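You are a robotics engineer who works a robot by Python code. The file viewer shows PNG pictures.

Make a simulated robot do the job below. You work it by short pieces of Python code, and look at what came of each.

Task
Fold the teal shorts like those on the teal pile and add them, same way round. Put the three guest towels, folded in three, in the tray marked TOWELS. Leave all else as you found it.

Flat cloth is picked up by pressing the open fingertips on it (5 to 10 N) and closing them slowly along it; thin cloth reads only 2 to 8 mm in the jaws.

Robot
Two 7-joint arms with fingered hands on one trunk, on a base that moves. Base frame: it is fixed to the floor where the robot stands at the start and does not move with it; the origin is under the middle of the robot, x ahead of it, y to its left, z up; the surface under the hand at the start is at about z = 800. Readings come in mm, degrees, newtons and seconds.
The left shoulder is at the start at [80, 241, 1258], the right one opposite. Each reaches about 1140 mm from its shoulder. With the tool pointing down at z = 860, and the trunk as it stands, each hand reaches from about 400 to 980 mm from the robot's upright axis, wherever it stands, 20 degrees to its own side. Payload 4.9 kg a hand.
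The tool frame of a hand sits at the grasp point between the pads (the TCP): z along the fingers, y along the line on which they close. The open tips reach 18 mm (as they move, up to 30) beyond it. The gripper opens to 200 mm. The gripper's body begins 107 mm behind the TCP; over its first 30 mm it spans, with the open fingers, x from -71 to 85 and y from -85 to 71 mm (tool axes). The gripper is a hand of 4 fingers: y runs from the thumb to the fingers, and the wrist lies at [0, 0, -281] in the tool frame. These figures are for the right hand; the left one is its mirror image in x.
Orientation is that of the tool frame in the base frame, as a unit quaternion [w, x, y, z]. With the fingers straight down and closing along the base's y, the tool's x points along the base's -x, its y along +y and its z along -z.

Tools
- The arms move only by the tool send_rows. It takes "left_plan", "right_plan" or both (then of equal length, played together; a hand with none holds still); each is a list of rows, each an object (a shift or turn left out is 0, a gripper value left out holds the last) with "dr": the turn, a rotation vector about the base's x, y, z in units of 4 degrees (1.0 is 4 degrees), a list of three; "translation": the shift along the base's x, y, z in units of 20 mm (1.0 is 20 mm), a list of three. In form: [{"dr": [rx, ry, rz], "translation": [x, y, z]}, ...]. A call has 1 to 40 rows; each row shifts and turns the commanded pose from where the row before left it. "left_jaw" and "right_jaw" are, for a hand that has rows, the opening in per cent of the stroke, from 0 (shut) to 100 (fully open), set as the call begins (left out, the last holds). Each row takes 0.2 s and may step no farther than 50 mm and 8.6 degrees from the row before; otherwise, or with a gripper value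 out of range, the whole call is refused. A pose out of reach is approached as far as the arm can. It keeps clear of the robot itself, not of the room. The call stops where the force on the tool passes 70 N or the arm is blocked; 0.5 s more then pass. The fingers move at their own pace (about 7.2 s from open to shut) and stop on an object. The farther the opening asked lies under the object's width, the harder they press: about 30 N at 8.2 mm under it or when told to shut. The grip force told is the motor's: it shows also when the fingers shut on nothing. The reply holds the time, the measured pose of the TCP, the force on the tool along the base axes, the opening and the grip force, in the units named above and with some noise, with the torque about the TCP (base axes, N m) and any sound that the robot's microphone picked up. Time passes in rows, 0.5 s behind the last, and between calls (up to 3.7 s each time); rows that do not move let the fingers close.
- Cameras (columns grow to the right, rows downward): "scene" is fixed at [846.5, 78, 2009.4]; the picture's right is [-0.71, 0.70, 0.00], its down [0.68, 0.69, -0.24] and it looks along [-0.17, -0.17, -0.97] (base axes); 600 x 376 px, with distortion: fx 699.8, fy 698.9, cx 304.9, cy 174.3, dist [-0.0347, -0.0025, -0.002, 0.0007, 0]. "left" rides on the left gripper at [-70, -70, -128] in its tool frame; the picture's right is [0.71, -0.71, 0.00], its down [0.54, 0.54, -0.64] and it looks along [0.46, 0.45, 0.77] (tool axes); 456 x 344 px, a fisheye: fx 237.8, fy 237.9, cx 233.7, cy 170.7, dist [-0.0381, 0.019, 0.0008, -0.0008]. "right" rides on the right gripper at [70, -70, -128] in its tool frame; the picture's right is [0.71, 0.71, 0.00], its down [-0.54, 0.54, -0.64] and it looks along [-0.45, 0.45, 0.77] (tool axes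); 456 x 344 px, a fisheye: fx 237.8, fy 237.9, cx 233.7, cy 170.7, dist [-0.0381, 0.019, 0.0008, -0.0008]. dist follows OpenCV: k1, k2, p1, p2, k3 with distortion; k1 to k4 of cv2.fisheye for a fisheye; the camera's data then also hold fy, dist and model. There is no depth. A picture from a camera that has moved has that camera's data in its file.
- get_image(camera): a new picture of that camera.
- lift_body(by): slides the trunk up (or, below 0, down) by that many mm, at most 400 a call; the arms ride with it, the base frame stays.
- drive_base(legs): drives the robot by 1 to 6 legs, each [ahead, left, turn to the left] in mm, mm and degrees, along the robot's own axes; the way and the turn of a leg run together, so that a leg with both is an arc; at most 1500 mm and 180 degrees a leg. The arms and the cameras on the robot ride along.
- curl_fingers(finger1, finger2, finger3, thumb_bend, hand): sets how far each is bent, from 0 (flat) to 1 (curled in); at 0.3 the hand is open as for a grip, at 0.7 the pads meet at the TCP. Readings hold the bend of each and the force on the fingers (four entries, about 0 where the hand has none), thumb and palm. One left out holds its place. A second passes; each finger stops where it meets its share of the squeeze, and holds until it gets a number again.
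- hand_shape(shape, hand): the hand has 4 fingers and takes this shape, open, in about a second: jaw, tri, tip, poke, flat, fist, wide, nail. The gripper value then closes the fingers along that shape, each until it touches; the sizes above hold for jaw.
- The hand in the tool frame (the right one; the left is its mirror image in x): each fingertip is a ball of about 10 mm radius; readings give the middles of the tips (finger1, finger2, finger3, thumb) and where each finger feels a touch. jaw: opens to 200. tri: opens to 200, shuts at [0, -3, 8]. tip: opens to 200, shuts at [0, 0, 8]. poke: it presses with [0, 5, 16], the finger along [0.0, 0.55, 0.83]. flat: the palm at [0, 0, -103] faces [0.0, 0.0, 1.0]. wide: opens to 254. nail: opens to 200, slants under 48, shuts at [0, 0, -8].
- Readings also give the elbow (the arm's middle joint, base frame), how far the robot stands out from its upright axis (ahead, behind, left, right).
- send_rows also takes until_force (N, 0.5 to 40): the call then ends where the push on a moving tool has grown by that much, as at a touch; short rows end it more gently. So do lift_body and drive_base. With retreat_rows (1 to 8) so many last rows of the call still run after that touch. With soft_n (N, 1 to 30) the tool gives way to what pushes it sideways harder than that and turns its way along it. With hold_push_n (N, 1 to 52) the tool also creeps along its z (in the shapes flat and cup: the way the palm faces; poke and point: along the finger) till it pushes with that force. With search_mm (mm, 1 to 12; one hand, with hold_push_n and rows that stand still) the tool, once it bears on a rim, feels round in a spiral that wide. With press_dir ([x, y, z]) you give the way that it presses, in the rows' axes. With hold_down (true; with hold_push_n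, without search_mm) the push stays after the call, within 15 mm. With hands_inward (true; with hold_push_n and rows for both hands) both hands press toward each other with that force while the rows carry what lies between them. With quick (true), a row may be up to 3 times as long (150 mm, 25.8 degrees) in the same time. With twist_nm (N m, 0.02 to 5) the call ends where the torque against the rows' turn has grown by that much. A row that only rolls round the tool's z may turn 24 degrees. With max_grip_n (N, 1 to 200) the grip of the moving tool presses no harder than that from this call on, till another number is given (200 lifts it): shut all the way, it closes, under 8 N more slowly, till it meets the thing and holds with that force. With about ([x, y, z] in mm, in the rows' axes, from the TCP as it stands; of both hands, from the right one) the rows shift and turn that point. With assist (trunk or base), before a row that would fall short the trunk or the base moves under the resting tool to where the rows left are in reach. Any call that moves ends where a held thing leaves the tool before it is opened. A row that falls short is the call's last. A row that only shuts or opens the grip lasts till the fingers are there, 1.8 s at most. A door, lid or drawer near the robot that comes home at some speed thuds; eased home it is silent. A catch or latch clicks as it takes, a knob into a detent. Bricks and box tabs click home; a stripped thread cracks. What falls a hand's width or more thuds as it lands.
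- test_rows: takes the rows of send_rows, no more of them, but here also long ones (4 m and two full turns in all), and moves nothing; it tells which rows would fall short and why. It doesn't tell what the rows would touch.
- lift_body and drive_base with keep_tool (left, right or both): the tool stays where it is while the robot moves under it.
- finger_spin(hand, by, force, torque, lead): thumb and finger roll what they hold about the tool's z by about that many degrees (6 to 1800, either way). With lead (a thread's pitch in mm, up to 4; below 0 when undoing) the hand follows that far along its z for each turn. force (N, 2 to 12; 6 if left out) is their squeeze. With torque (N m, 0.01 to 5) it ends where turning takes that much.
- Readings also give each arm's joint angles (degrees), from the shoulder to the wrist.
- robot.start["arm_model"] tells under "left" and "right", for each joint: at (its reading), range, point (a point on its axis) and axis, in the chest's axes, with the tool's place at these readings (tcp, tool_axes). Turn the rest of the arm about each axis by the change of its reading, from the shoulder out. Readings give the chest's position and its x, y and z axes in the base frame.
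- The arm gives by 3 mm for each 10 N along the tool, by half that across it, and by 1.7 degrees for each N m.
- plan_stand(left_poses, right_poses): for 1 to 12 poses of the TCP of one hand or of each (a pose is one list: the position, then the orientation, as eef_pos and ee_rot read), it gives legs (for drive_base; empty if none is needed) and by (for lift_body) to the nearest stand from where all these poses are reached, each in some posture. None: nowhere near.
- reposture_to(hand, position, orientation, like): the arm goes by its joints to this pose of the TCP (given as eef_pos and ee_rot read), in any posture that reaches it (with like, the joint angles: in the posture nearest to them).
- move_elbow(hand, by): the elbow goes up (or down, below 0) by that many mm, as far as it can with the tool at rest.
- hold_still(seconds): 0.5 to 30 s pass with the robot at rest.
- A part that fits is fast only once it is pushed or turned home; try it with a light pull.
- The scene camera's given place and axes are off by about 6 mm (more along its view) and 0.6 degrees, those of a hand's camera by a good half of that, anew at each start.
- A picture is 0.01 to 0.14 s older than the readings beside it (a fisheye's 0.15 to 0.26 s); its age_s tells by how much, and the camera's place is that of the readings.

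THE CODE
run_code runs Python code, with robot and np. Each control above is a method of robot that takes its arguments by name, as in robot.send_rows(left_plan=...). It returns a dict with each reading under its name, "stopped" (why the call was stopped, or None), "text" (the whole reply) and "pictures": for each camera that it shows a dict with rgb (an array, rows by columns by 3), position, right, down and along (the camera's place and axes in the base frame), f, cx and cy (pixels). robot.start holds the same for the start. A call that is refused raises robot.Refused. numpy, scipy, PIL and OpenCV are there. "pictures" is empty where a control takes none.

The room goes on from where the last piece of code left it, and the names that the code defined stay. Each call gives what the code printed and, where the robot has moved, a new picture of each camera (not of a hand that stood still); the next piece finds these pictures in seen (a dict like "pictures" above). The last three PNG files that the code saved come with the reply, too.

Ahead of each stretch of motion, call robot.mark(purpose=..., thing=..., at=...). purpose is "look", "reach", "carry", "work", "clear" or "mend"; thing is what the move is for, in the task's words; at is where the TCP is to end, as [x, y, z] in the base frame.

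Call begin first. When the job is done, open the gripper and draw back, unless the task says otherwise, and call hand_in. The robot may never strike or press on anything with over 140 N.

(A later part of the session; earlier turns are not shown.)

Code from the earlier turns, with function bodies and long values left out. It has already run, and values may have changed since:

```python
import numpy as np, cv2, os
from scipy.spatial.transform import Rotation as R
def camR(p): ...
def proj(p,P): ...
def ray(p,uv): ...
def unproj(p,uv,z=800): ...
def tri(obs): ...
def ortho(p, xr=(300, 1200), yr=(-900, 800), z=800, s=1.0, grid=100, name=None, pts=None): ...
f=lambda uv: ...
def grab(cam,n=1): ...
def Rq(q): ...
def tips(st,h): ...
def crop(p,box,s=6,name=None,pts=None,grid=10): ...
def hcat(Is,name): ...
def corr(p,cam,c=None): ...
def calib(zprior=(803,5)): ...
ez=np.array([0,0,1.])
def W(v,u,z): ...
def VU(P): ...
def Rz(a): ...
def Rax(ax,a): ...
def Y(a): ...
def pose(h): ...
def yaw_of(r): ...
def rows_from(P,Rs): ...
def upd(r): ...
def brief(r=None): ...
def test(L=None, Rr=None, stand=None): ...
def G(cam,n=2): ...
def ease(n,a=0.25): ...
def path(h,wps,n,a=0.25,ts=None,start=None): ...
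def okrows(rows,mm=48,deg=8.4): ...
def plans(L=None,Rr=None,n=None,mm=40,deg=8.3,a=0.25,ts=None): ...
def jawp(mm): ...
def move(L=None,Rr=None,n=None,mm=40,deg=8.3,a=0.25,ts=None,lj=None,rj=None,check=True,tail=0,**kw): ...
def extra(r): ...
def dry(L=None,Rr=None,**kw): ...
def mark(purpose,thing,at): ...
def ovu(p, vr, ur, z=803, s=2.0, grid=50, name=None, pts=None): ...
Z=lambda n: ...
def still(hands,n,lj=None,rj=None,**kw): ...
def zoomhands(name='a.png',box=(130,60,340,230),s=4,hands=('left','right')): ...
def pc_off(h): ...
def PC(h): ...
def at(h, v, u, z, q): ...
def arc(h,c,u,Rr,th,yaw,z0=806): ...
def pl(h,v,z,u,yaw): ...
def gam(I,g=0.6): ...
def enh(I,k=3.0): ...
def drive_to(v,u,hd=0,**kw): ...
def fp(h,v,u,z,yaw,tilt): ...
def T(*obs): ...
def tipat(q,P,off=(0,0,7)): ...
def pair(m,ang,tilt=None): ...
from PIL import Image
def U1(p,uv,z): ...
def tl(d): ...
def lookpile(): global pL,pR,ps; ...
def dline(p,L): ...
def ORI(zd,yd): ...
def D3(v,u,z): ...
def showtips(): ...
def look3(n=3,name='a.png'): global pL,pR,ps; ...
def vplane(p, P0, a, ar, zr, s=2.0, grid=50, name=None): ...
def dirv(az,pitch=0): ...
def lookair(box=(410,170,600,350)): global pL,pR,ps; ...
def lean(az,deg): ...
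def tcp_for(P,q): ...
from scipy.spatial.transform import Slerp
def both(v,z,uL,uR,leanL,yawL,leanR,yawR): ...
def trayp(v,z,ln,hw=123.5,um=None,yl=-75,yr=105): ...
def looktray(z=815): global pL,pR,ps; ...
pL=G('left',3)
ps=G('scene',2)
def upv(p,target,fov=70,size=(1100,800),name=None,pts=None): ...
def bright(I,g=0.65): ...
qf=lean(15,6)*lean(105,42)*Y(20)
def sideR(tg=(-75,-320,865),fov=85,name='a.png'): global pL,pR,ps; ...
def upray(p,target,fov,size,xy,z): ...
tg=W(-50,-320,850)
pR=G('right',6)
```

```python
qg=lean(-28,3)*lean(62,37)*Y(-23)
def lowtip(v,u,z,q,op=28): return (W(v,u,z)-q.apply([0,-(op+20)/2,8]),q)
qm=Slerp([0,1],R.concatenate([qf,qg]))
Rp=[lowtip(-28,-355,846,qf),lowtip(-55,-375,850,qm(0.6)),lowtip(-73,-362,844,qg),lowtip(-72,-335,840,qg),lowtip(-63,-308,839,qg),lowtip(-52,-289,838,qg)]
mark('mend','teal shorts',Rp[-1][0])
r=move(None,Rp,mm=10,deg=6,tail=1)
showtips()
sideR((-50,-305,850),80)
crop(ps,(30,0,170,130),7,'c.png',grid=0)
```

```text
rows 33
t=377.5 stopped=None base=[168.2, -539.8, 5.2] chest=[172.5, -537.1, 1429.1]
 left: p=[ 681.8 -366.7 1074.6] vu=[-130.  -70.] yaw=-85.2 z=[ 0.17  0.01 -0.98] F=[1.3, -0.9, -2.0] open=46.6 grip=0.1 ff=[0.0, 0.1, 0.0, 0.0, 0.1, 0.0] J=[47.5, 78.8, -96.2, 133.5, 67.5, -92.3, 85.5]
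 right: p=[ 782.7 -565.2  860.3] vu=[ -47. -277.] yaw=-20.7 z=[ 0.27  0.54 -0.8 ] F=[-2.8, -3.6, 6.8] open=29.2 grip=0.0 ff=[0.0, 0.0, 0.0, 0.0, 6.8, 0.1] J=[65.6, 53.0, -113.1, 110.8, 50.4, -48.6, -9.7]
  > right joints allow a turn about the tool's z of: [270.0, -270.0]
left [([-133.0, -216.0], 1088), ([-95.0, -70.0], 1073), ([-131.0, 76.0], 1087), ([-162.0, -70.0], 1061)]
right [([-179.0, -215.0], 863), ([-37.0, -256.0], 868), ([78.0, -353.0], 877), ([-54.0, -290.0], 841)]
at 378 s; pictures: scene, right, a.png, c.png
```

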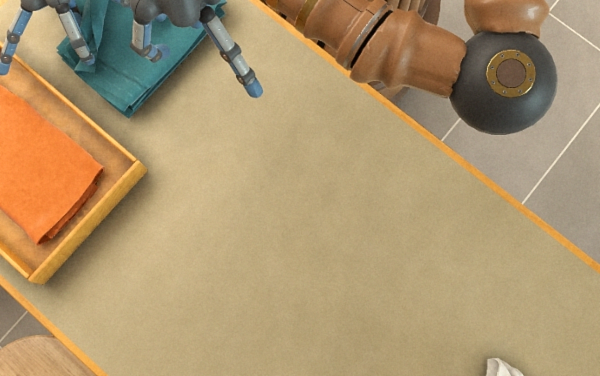

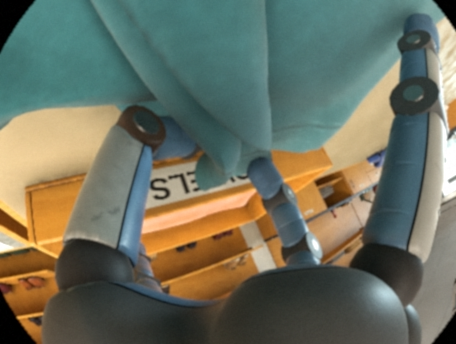

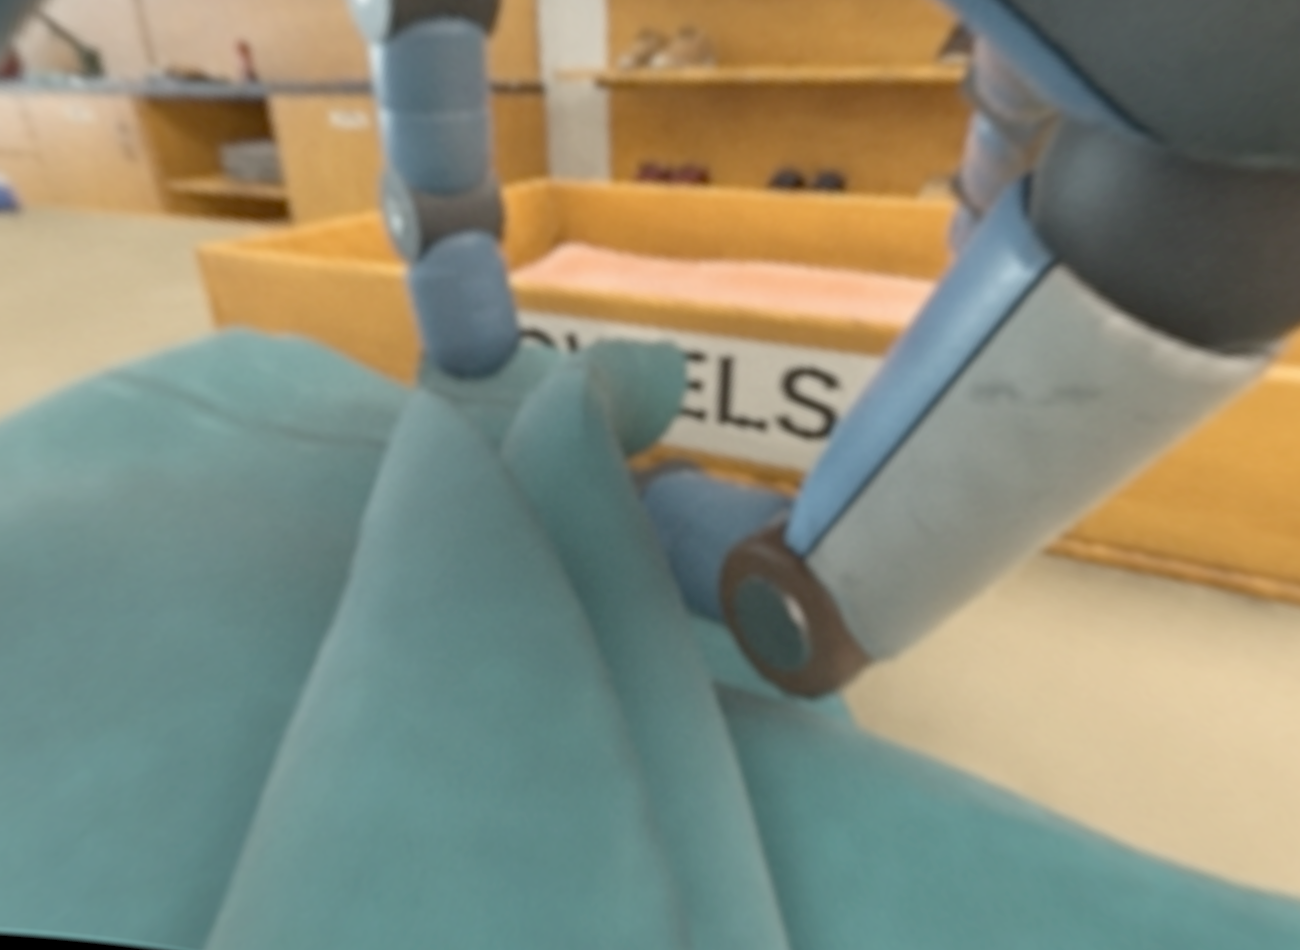

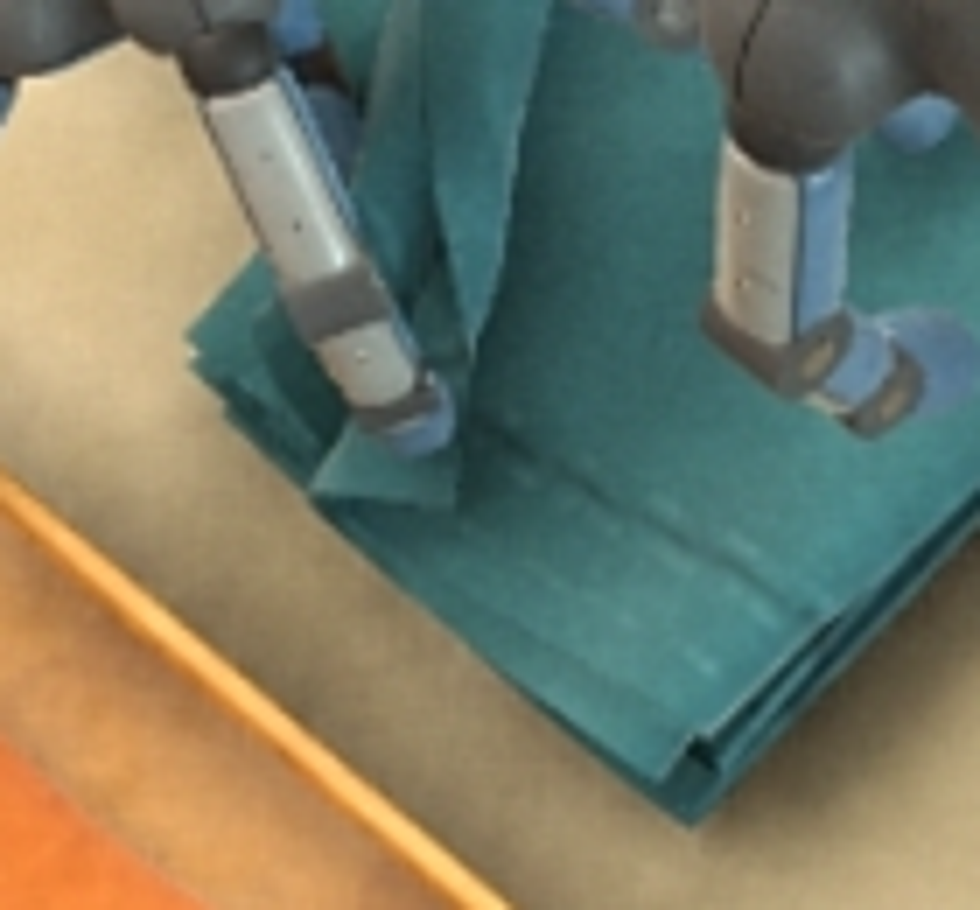

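```python
mark('mend','teal shorts',lowtip(-50,-350,848,qg)[0])
Rp=[lowtip(-52,-293,844,qg),lowtip(-52,-320,845,qg),lowtip(-52,-345,847,qg),lowtip(-55,-365,850,qg)]
r=move(None,Rp,mm=9,tail=1)
showtips()
sideR((-55,-315,850),85)
crop(ps,(30,0,170,130),7,'c.png',grid=0)
```

```text
rows 13
t=380.2 stopped=None base=[168.2, -539.8, 5.2] chest=[173.1, -537.3, 1429.1]
 left: p=[ 681.9 -366.8 1074.7] vu=[-130.  -70.] yaw=-85.2 z=[ 0.17  0.01 -0.98] F=[1.7, -0.9, -1.7] open=46.6 grip=0.0 ff=[0.0, 0.0, 0.0, 0.0, 0.0, 0.0] J=[47.5, 78.8, -96.1, 133.5, 67.5, -92.3, 85.6]
 right: p=[ 788.9 -639.2  868.6] vu=[ -48. -351.] yaw=-21.1 z=[ 0.28  0.54 -0.79] F=[-0.9, 0.4, -0.5] open=28.9 grip=0.0 ff=[0.1, 0.0, 0.0, 0.0, 0.0, 0.0] J=[72.7, 58.2, -115.2, 111.5, 58.6, -44.9, -17.4]
  > right joints allow a turn about the tool's z of: [260.0, -270.0]
left [([-133.0, -216.0], 1088), ([-95.0, -70.0], 1073), ([-131.0, 76.0], 1087), ([-162.0, -71.0], 1061)]
right [([-178.0, -289.0], 870), ([-37.0, -330.0], 877), ([77.0, -428.0], 886), ([-54.0, -364.0], 848)]
at 380 s; pictures: scene, right, a.png, c.png
```

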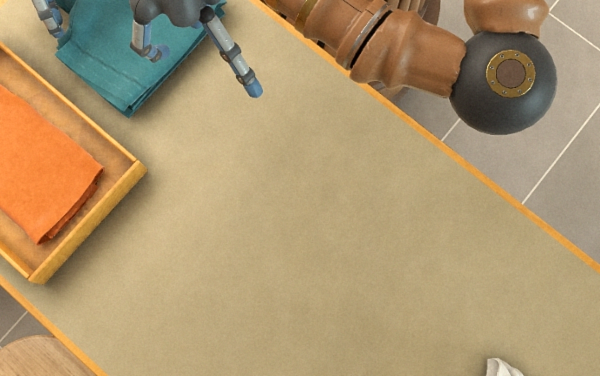

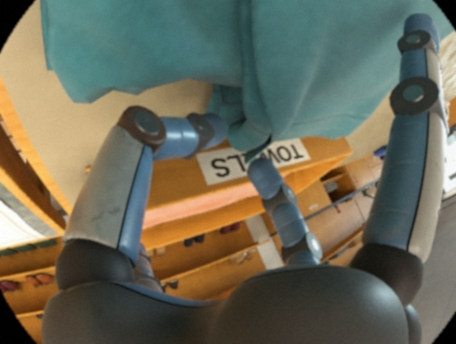

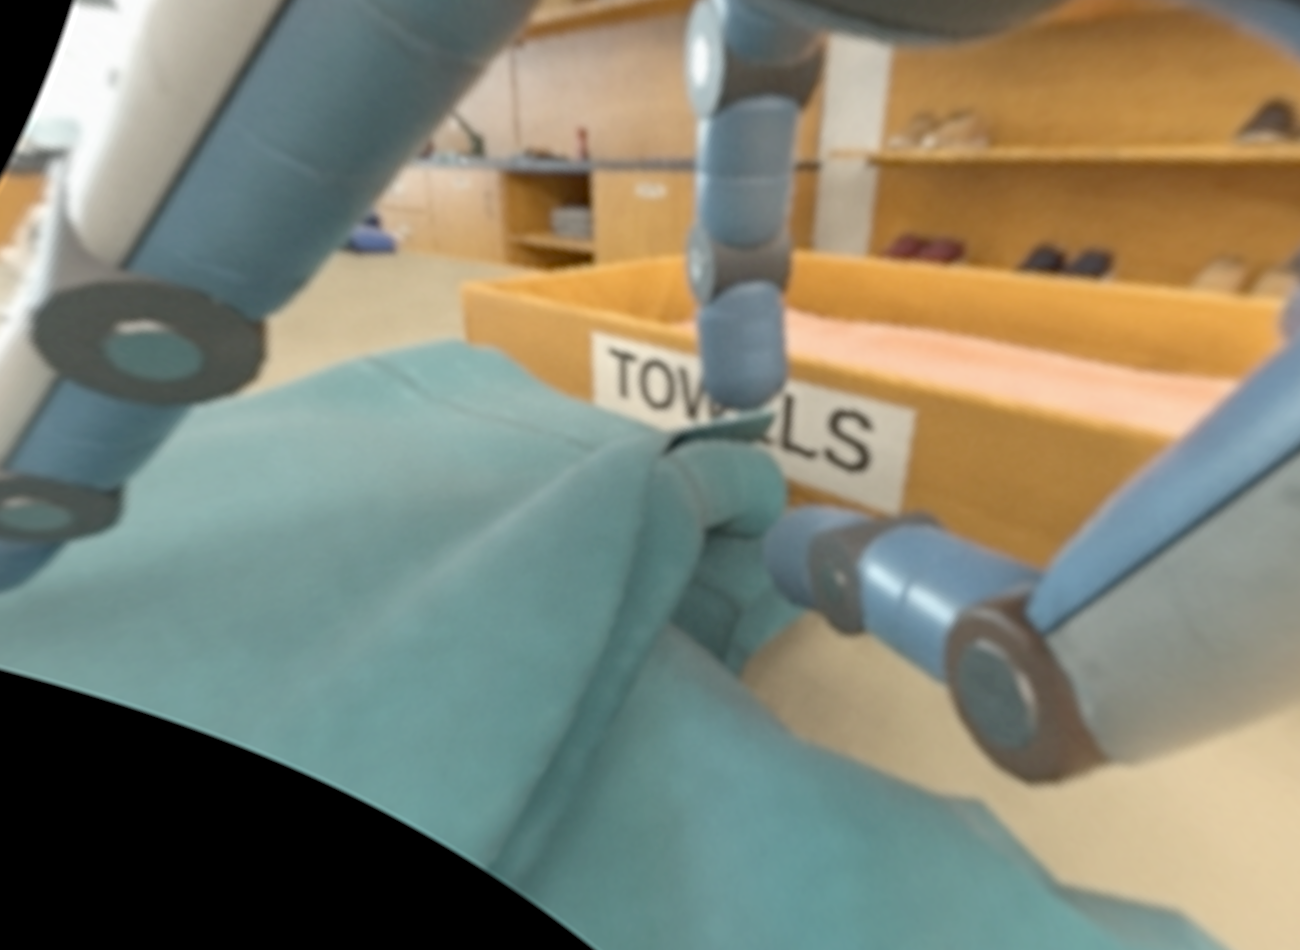

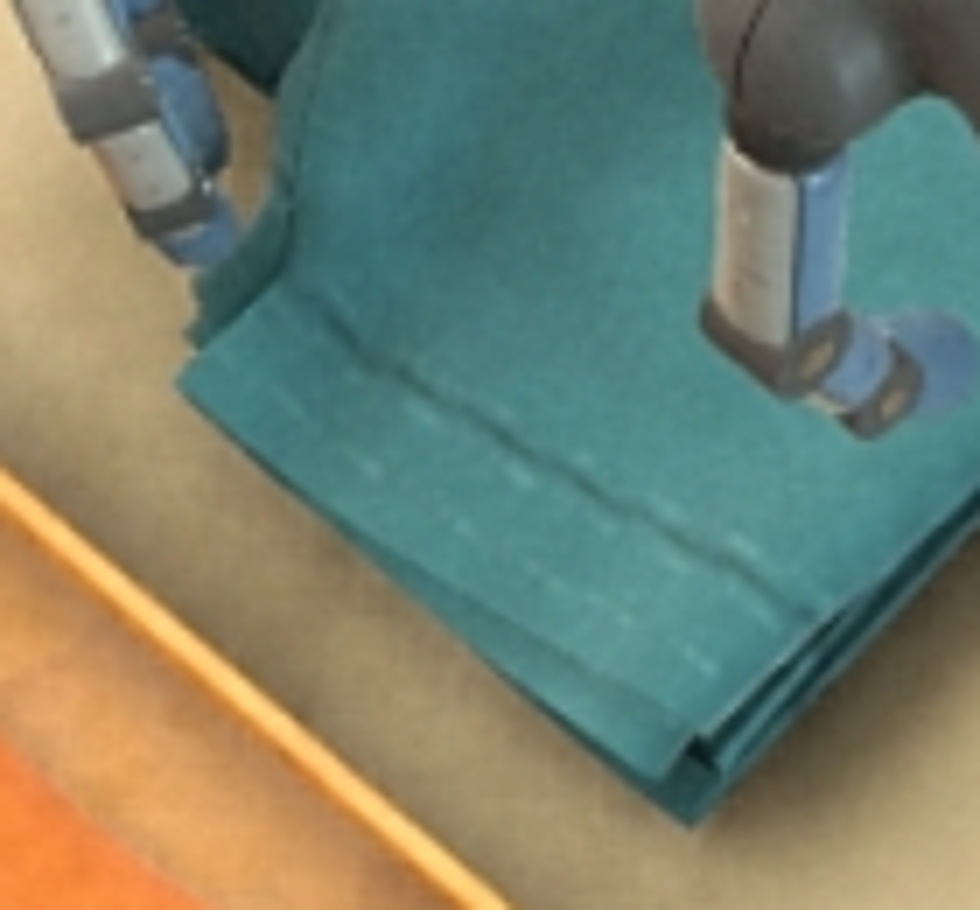

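```python
qp=Y(-67)
Rp=[(W(-54,-350,905),lean(62,20)*Y(-40)),(W(-56,-333,903),qp),(W(-56,-332,858),qp)]
mark('mend','teal shorts',W(-56,-332,848))
r=move(None,Rp,mm=14,deg=7,rj=31)
still(['right'],8,hold_push_n=12)
showtips()
r=move(None,[(W(-60,-335,885),qp),(W(-85,-365,925),Y(-45))],mm=16,tail=1)
sideR((-70,-340,845),90)
crop(ps,(30,0,170,130),7,'c.png',grid=0)
```

```text
rows 17
t=384.1 stopped=None base=[168.2, -539.8, 5.2] chest=[173.8, -536.3, 1428.6]
 left: p=[ 681.9 -366.1 1074.3] vu=[-130.  -70.] yaw=-85.2 z=[ 0.17  0.01 -0.98] F=[0.7, -1.6, -1.5] open=46.6 grip=0.0 ff=[0.0, 0.0, 0.0, 0.0, 0.1, 0.0] J=[47.5, 78.8, -96.1, 133.7, 67.5, -92.4, 85.6]
 right: p=[ 779.1 -620.6  858.3] vu=[ -56. -332.] yaw=-67.0 z=[ 0.  0. -1.] F=[0.8, -0.3, 2.0] open=31.1 grip=0.0 ff=[0.0, 0.1, 0.0, 0.0, 0.0, 0.1] J=[45.7, 58.4, -102.0, 103.0, 56.4, -86.8, 43.6]
  > right joints allow a turn about the tool's z of: [160.0, -230.0]
t=386.1 stopped=None base=[168.2, -539.8, 5.2] chest=[172.7, -536.3, 1428.7]
 left: p=[ 681.7 -366.1 1074.5] vu=[-130.  -70.] yaw=-85.2 z=[ 0.17  0.01 -0.98] F=[0.6, -1.9, -1.8] open=46.6 grip=0.0 ff=[0.1, 0.0, 0.0, 0.0, 0.0, 0.1] J=[47.5, 78.8, -96.1, 133.6, 67.5, -92.3, 85.6]
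 right: p=[ 778.4 -620.5  854.2] vu=[ -57. -332.] yaw=-66.9 z=[-0.01 -0.   -1.  ] F=[-1.1, -1.7, 12.2] open=31.1 grip=0.0 ff=[0.0, 0.1, 0.0, 0.1, 0.1, 0.1] J=[45.5, 58.1, -102.1, 102.4, 56.3, -86.6, 43.2]
  > right joints allow a turn about the tool's z of: [160.0, -230.0]
left [([-133.0, -216.0], 1088), ([-95.0, -70.0], 1073), ([-131.0, 76.0], 1086), ([-162.0, -70.0], 1061)]
right [([-101.0, -194.0], 866), ([-33.0, -324.0], 846), ([-12.0, -472.0], 867), ([-81.0, -339.0], 847)]
rows 9
t=388.0 stopped=None base=[168.2, -539.8, 5.2] chest=[173.6, -536.8, 1428.3]
 left: p=[ 681.9 -366.4 1074.6] vu=[-130.  -70.] yaw=-85.2 z=[ 0.17  0.01 -0.98] F=[0.1, -2.2, 0.2] open=46.6 grip=0.1 ff=[0.0, 0.1, 0.0, 0.1, 0.1, 0.1] J=[47.5, 78.8, -96.0, 133.7, 67.6, -92.4, 85.6]
 right: p=[ 753.7 -656.1  921.2] vu=[ -84. -365.] yaw=-44.8 z=[ 0.  0. -1.] F=[0.6, -1.0, 0.8] open=30.3 grip=0.0 ff=[0.0, 0.0, 0.0, 0.1, 0.0, 0.0] J=[51.2, 65.4, -103.2, 113.6, 61.9, -88.4, 25.3]
  > right joints allow a turn about the tool's z of: [170.0, -210.0]
at 388 s; pictures: scene, right, a.png, c.png
```

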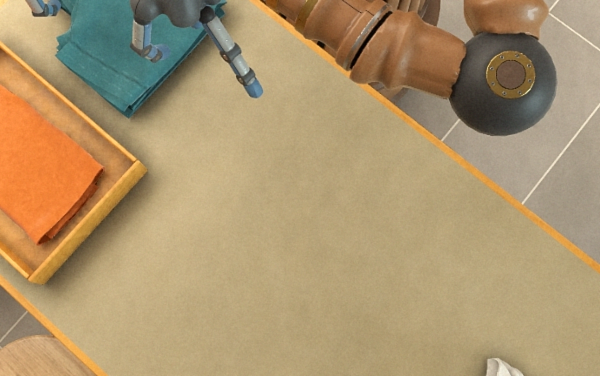

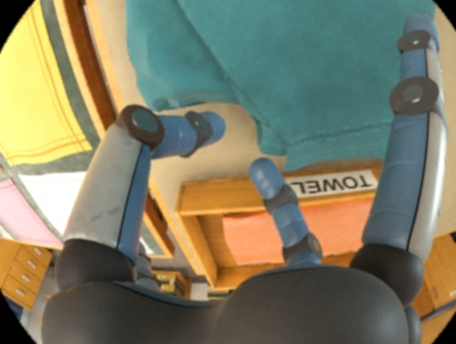

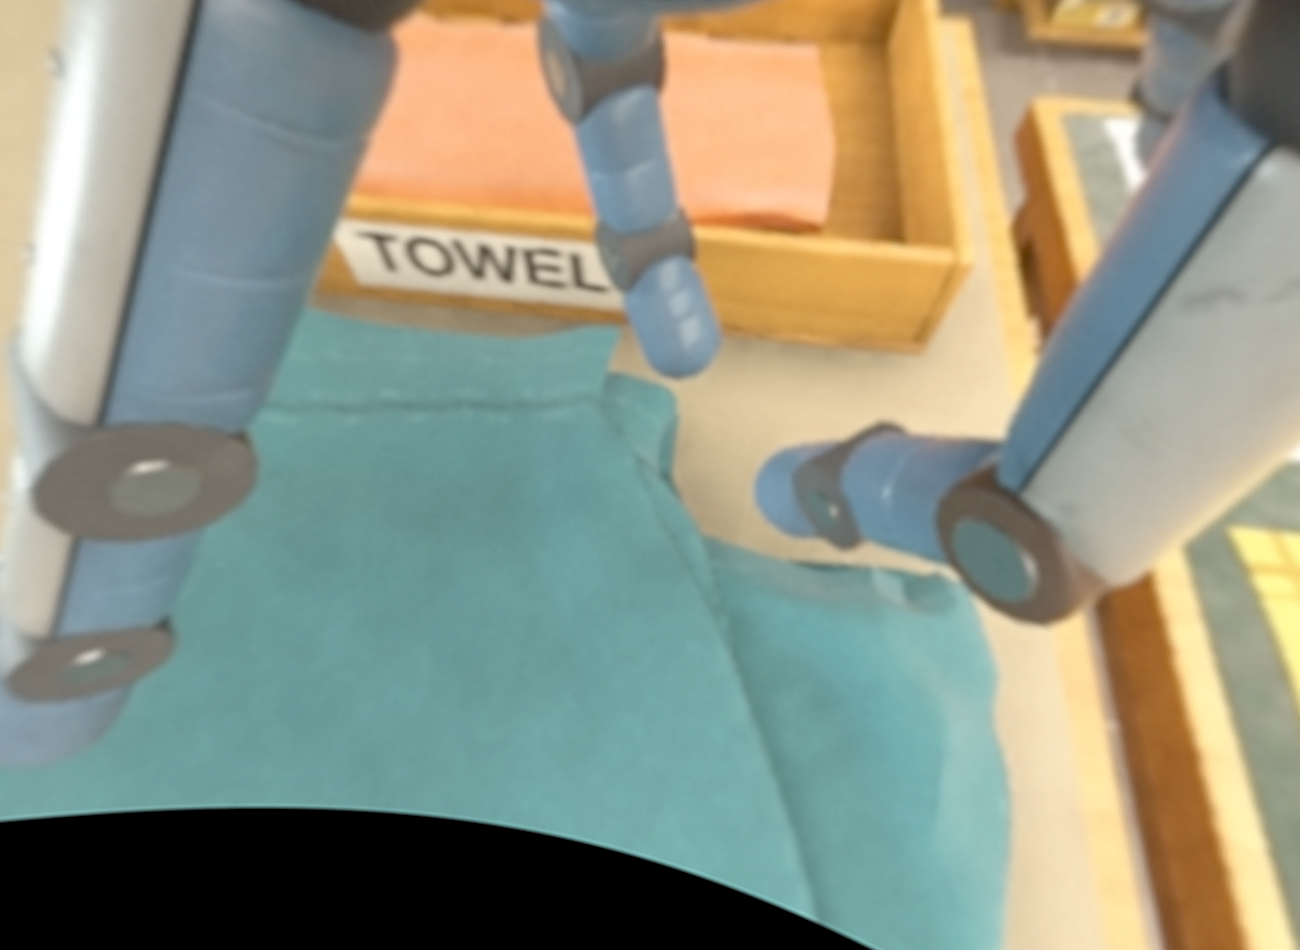

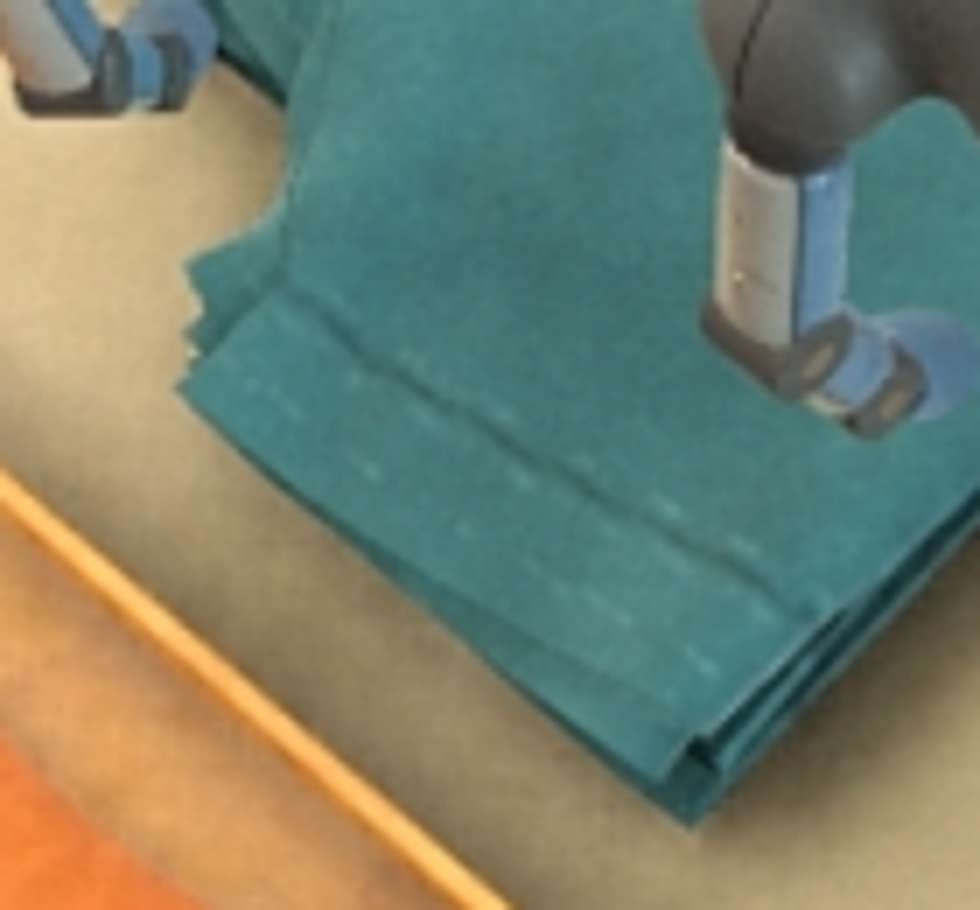

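```python
crop(pR,(120,60,330,190),8,'a.png',grid=10)
for nm,s_ in [('top corner',(55.3,55)),('seam end',(71,40.5)),('lower corner',(56.5,38))]:
    print(nm,[(z,VU(U1(ps,s_,z)).round().tolist(),np.asarray(proj(pR,U1(ps,s_,z))).round().tolist()) for z in (830,840,850,860,870)])
```

```text
top corner [(830, [-6.0, -326.0], [274.0, 162.0]), (840, [-5.0, -320.0], [280.0, 168.0]), (850, [-5.0, -315.0], [287.0, 173.0]), (860, [-4.0, -309.0], [293.0, 179.0]), (870, [-3.0, -303.0], [300.0, 186.0])]
seam end [(830, [-45.0, -324.0], [277.0, 134.0]), (840, [-44.0, -318.0], [283.0, 139.0]), (850, [-43.0, -312.0], [290.0, 145.0]), (860, [-42.0, -307.0], [298.0, 151.0]), (870, [-41.0, -301.0], [305.0, 158.0])]
lower corner [(830, [-31.0, -348.0], [255.0, 145.0]), (840, [-30.0, -342.0], [261.0, 151.0]), (850, [-29.0, -336.0], [268.0, 157.0]), (860, [-29.0, -330.0], [274.0, 163.0]), (870, [-28.0, -324.0], [281.0, 170.0])]
at 388 s; pictures: a.png
```

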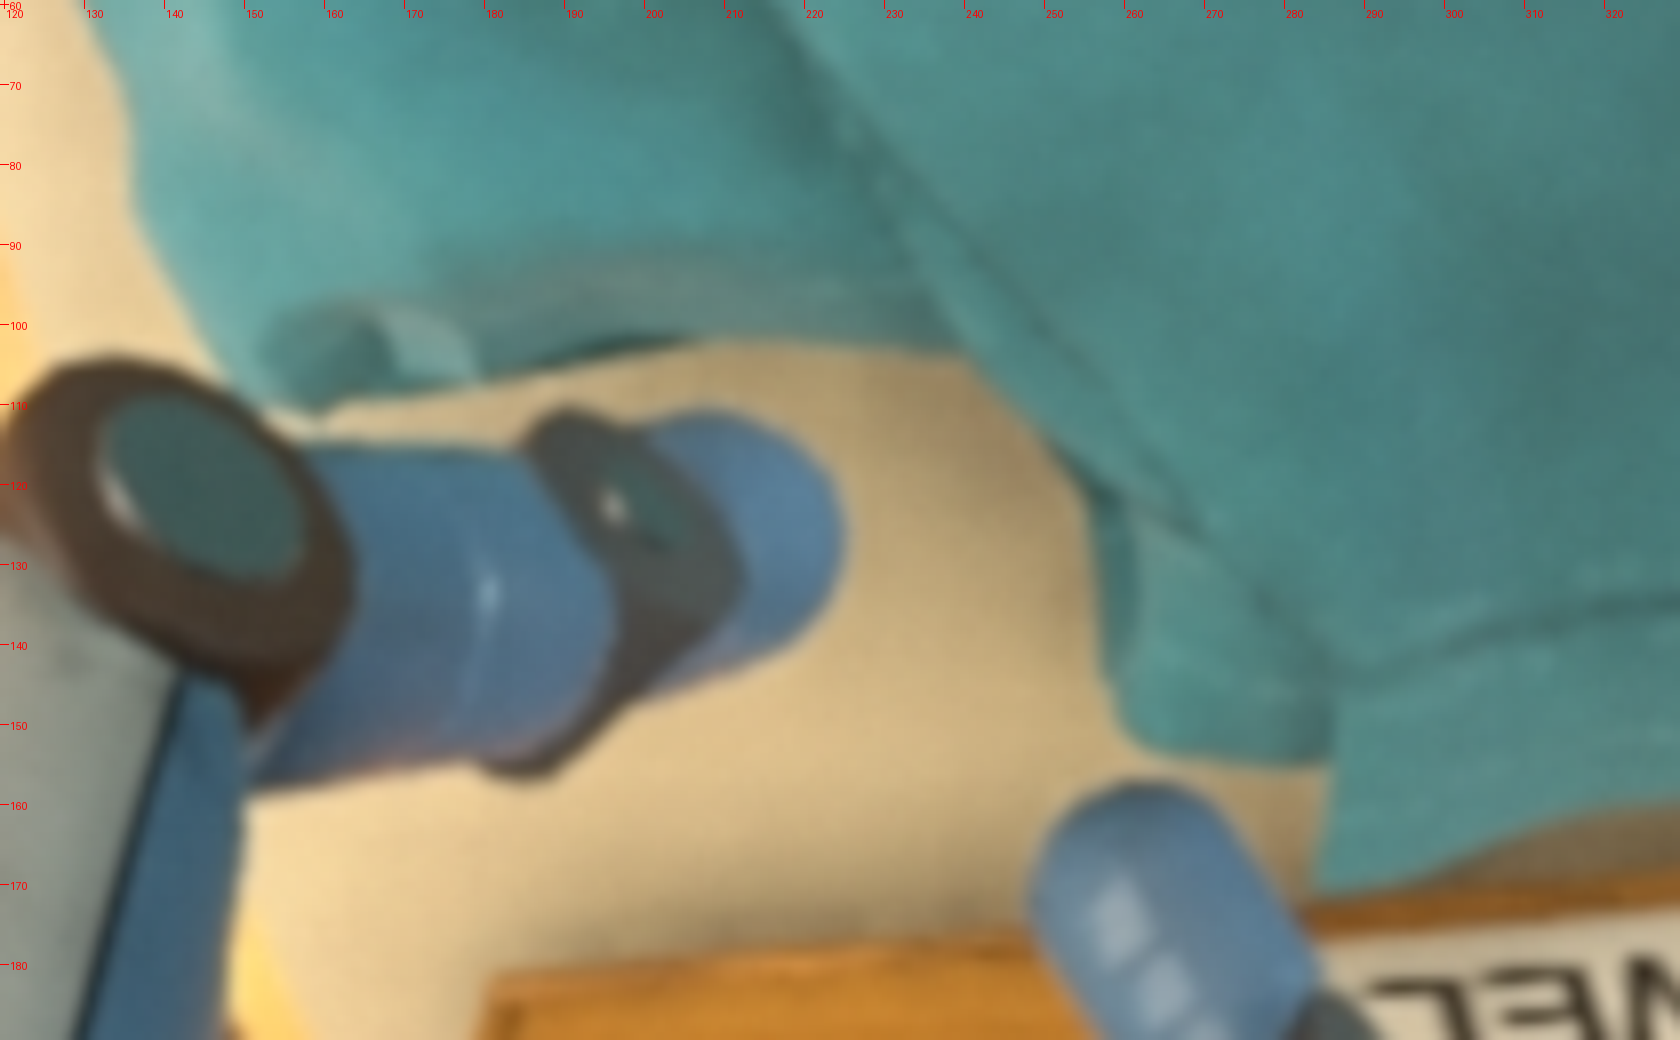

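```python
mark('reach','white guest towel',W(-100,610,830))
qw=ORI(dirv(80,-35),dirv(170))
Rp=[(W(-110,-385,1000),lean(80,15)*Y(5)),(W(-140,-400,1090),lean(80,40)*Y(55)),(W(-150,-400,1130),qw)]
r=move(None,Rp,mm=30,deg=8.3,rj=48)
drive_to(-700,415,0)
look3(3)
hcat([ovu(pL,(-200,380),(480,900),z=815,s=2,grid=50),ovu(pR,(-200,380),(480,900),z=815,s=2,grid=50)],'b.png')
```

```text
rows 23
t=393.1 stopped=None base=[168.2, -539.8, 5.2] chest=[172.6, -537.8, 1428.4]
 left: p=[ 682.1 -367.2 1074.6] vu=[-130.  -71.] yaw=-85.2 z=[ 0.17  0.01 -0.98] F=[0.5, -1.5, -1.1] open=46.6 grip=0.0 ff=[0.1, 0.1, 0.0, 0.0, 0.0, 0.0] J=[47.5, 78.8, -96.1, 133.5, 67.6, -92.3, 85.5]
 right: p=[ 692.1 -697.4 1129.6] vu=[-149. -401.] yaw=85.2 z=[ 0.07  0.82 -0.57] F=[-3.9, -0.2, 0.0] open=47.0 grip=0.0 ff=[0.0, 0.0, 0.0, 0.0, 0.0, 0.0] J=[91.3, 62.4, -95.4, 128.2, 105.0, -63.7, -140.0]
  > right joints allow a turn about the tool's z of: [360.0, -30.0]
t=396.8 stopped=None base=[73.5, 86.9, 4.6] chest=[78.7, 81.8, 1428.4]
 left: p=[ 589.3  249.1 1074.7] vu=[-167.  551.] yaw=-85.6 z=[ 0.17  0.01 -0.98] F=[0.8, -2.2, 0.7] open=46.6 grip=0.0 ff=[0.0, 0.0, 0.1, 0.1, 0.0, 0.1] J=[47.5, 78.8, -96.1, 133.5, 67.6, -92.3, 85.5]
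 right: p=[ 596.9  -81.8 1129.6] vu=[-189.  221.] yaw=84.7 z=[ 0.07  0.82 -0.57] F=[-2.0, 0.4, -0.1] open=47.0 grip=0.0 ff=[0.0, 0.0, 0.1, 0.0, 0.1, 0.1] J=[91.4, 62.5, -95.4, 128.2, 105.1, -63.8, -140.0]
base vu [-695.  436.] -0.6
at 397 s; pictures: scene, right, left, s.png, h.png, b.png
```

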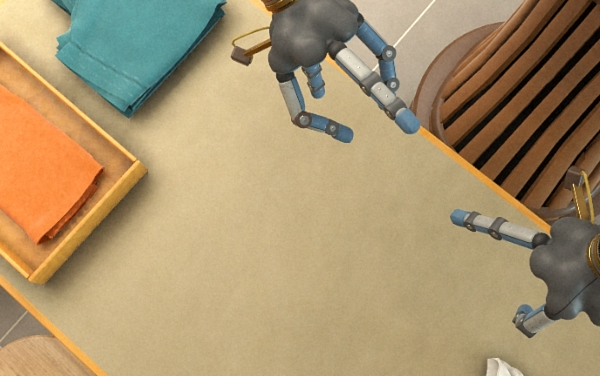

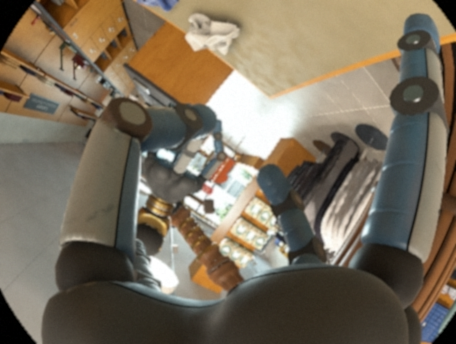

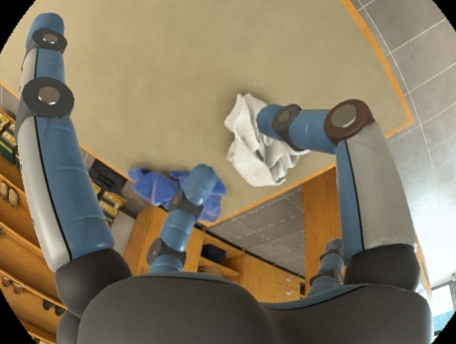

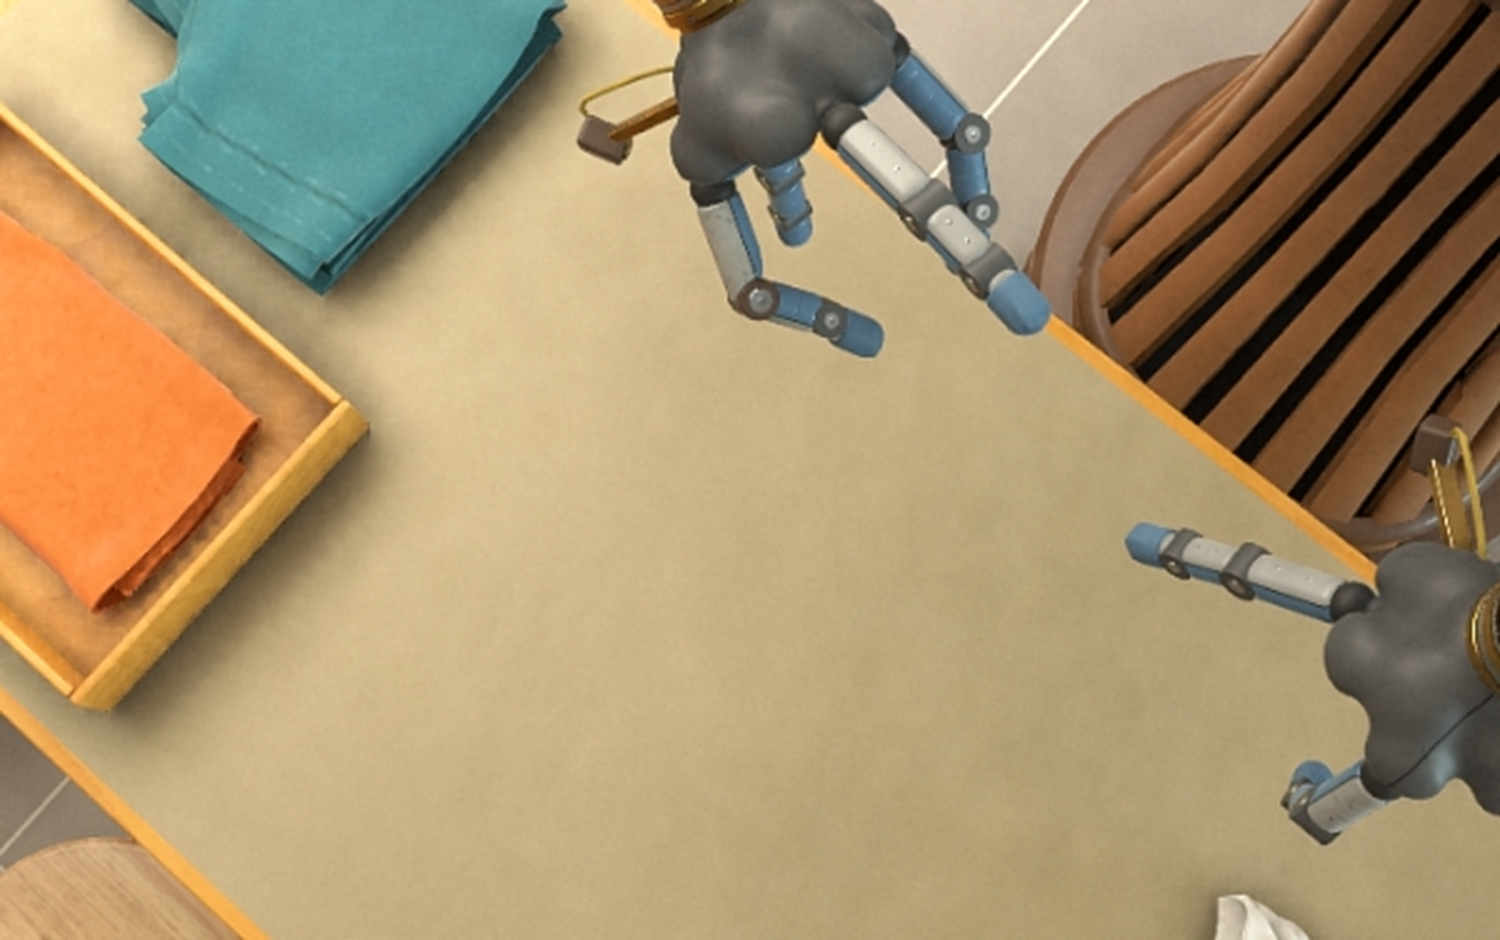

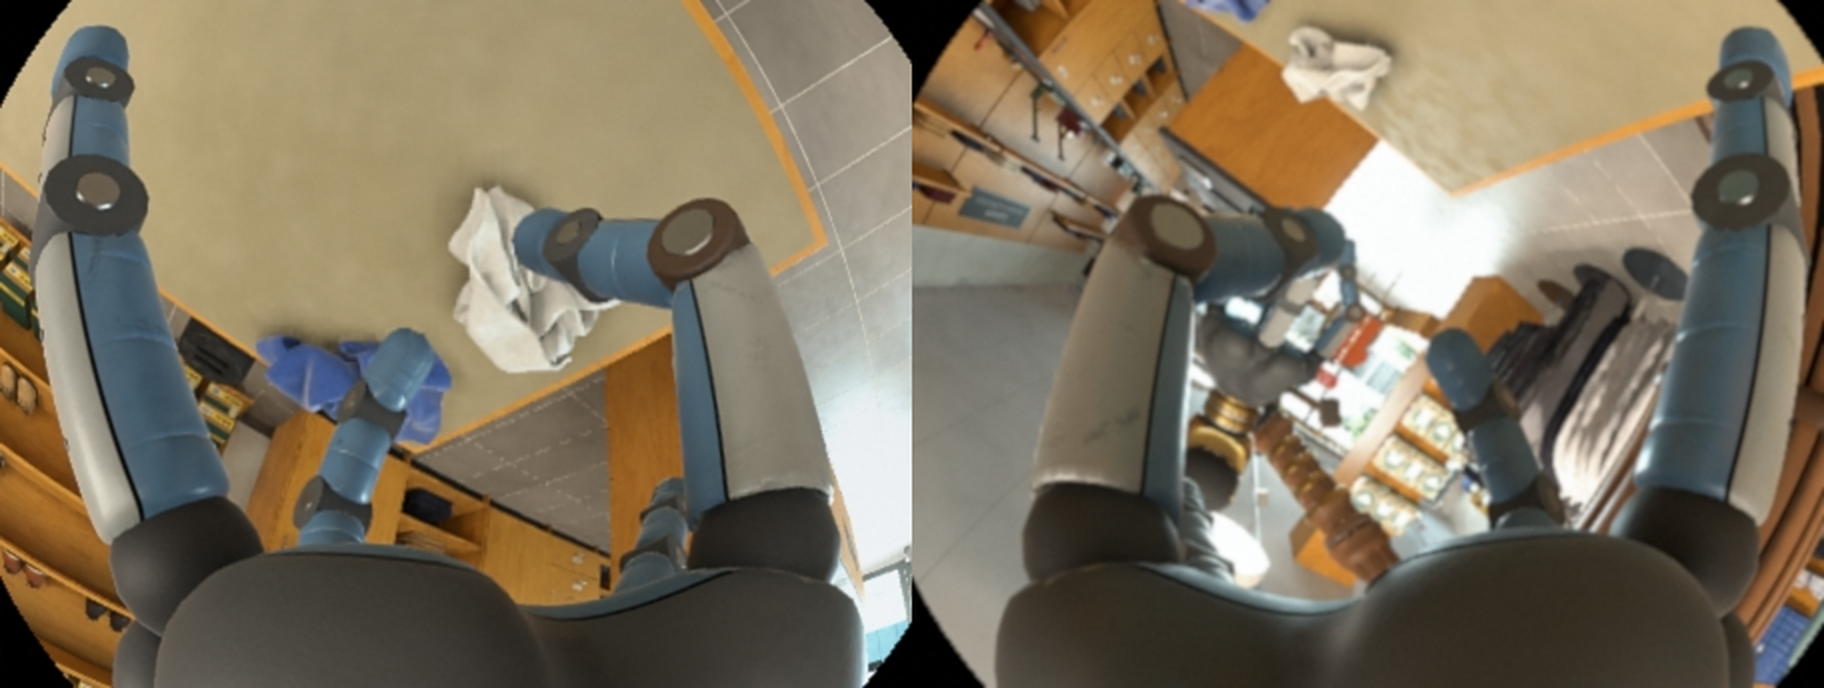

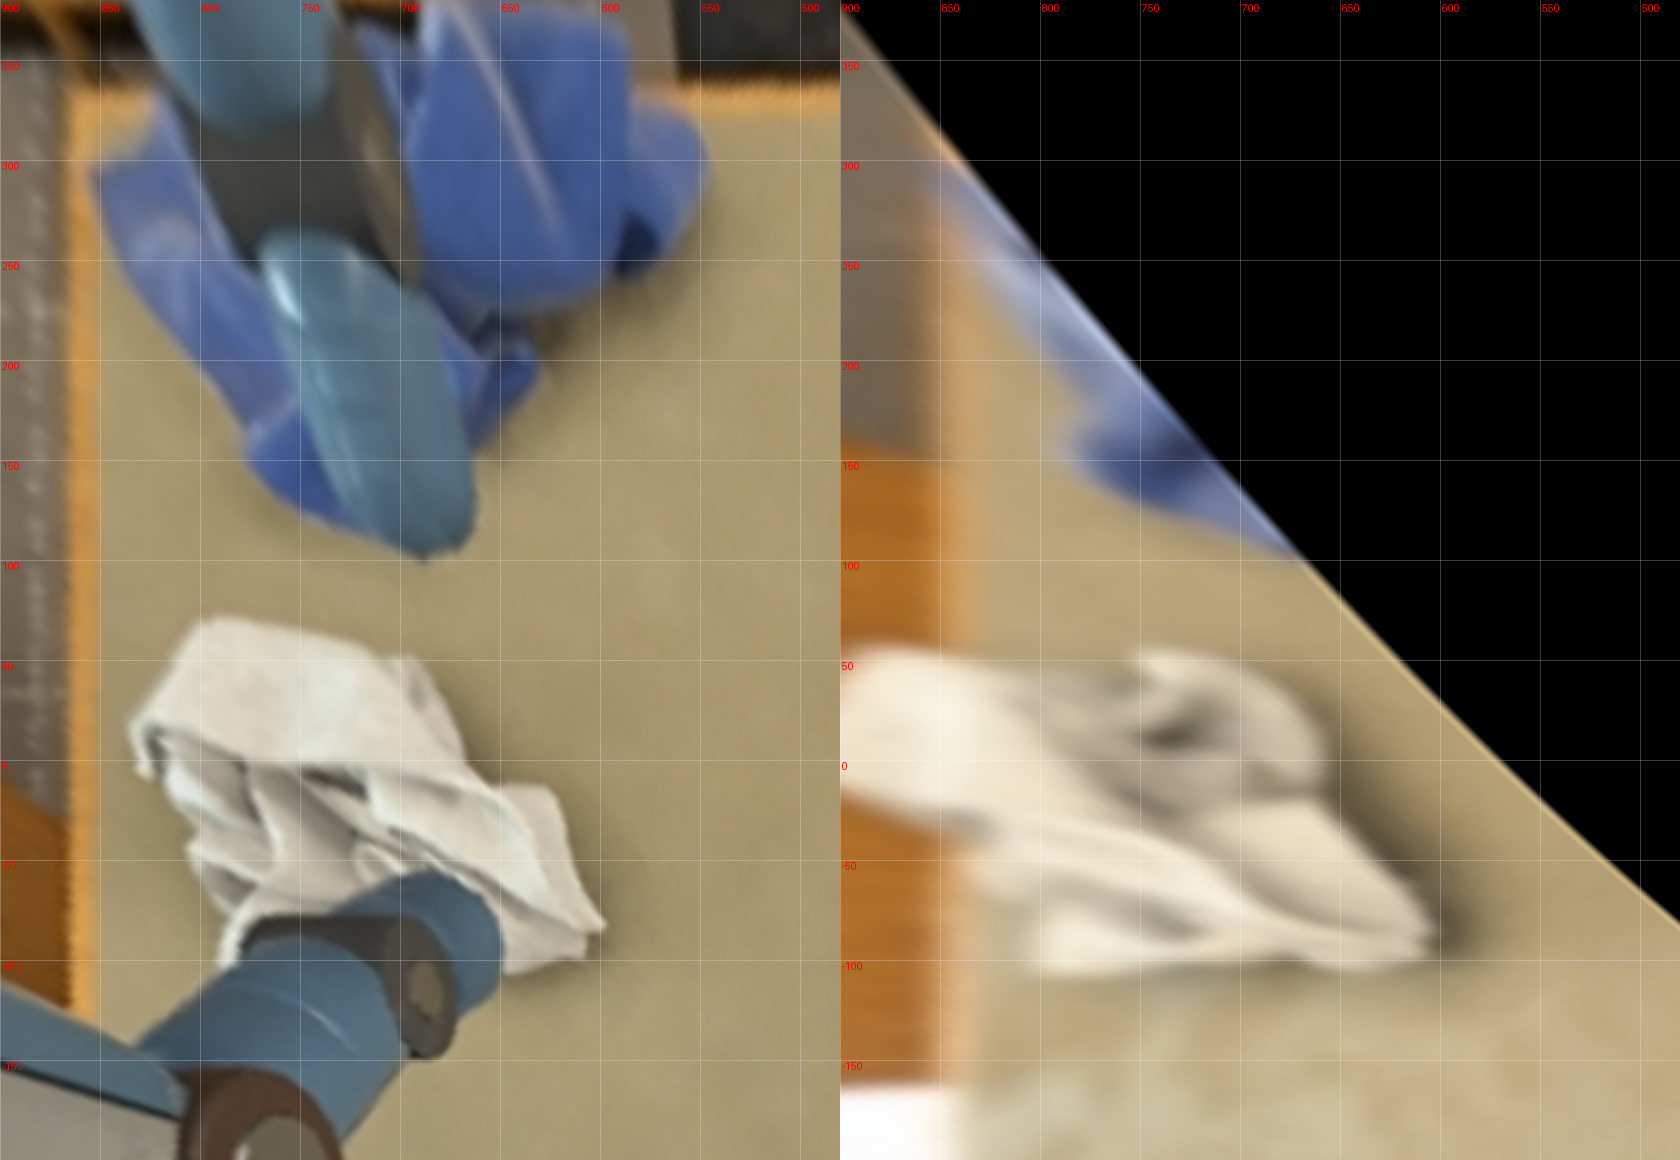

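```python
mark('reach','blue guest towel',W(112,690,821))
r=move([(W(0,650,1020),lean(0,5)*Y(-75)),(W(100,688,940),Y(-68))],None,mm=26,lj=50,tail=1)
pL=G('left',5); pLw=pL
Image.fromarray(pL['rgb']).resize((1368,1032),Image.LANCZOS).save('h.png')
ovu(pL,(-130,340),(520,880),z=806,s=2.4,grid=25,name='b.png')
```

```text
rows 18
t=400.5 stopped=None base=[73.3, 87.3, 4.6] chest=[79.6, 84.1, 1428.4]
 left: p=[843.1 410.7 939.2] vu=[100. 689.] yaw=-68.0 z=[-0. -0. -1.] F=[-1.9, -1.0, 1.0] open=48.5 grip=0.0 ff=[0.0, 0.1, 0.1, 0.0, 0.0, 0.0] J=[38.8, 72.7, -93.7, 73.7, 74.4, -81.5, 54.0]
 right: p=[ 596.7  -79.8 1129.9] vu=[-189.  223.] yaw=84.7 z=[ 0.07  0.82 -0.57] F=[-2.5, 0.1, -0.6] open=47.0 grip=0.3 ff=[0.1, 0.0, 0.0, 0.0, 0.0, 0.0] J=[91.5, 62.5, -95.4, 128.4, 105.0, -63.7, -139.9]
  > left joints allow a turn about the tool's z of: [220.0, -120.0]
at 400 s; pictures: scene, left, h.png, b.png
```

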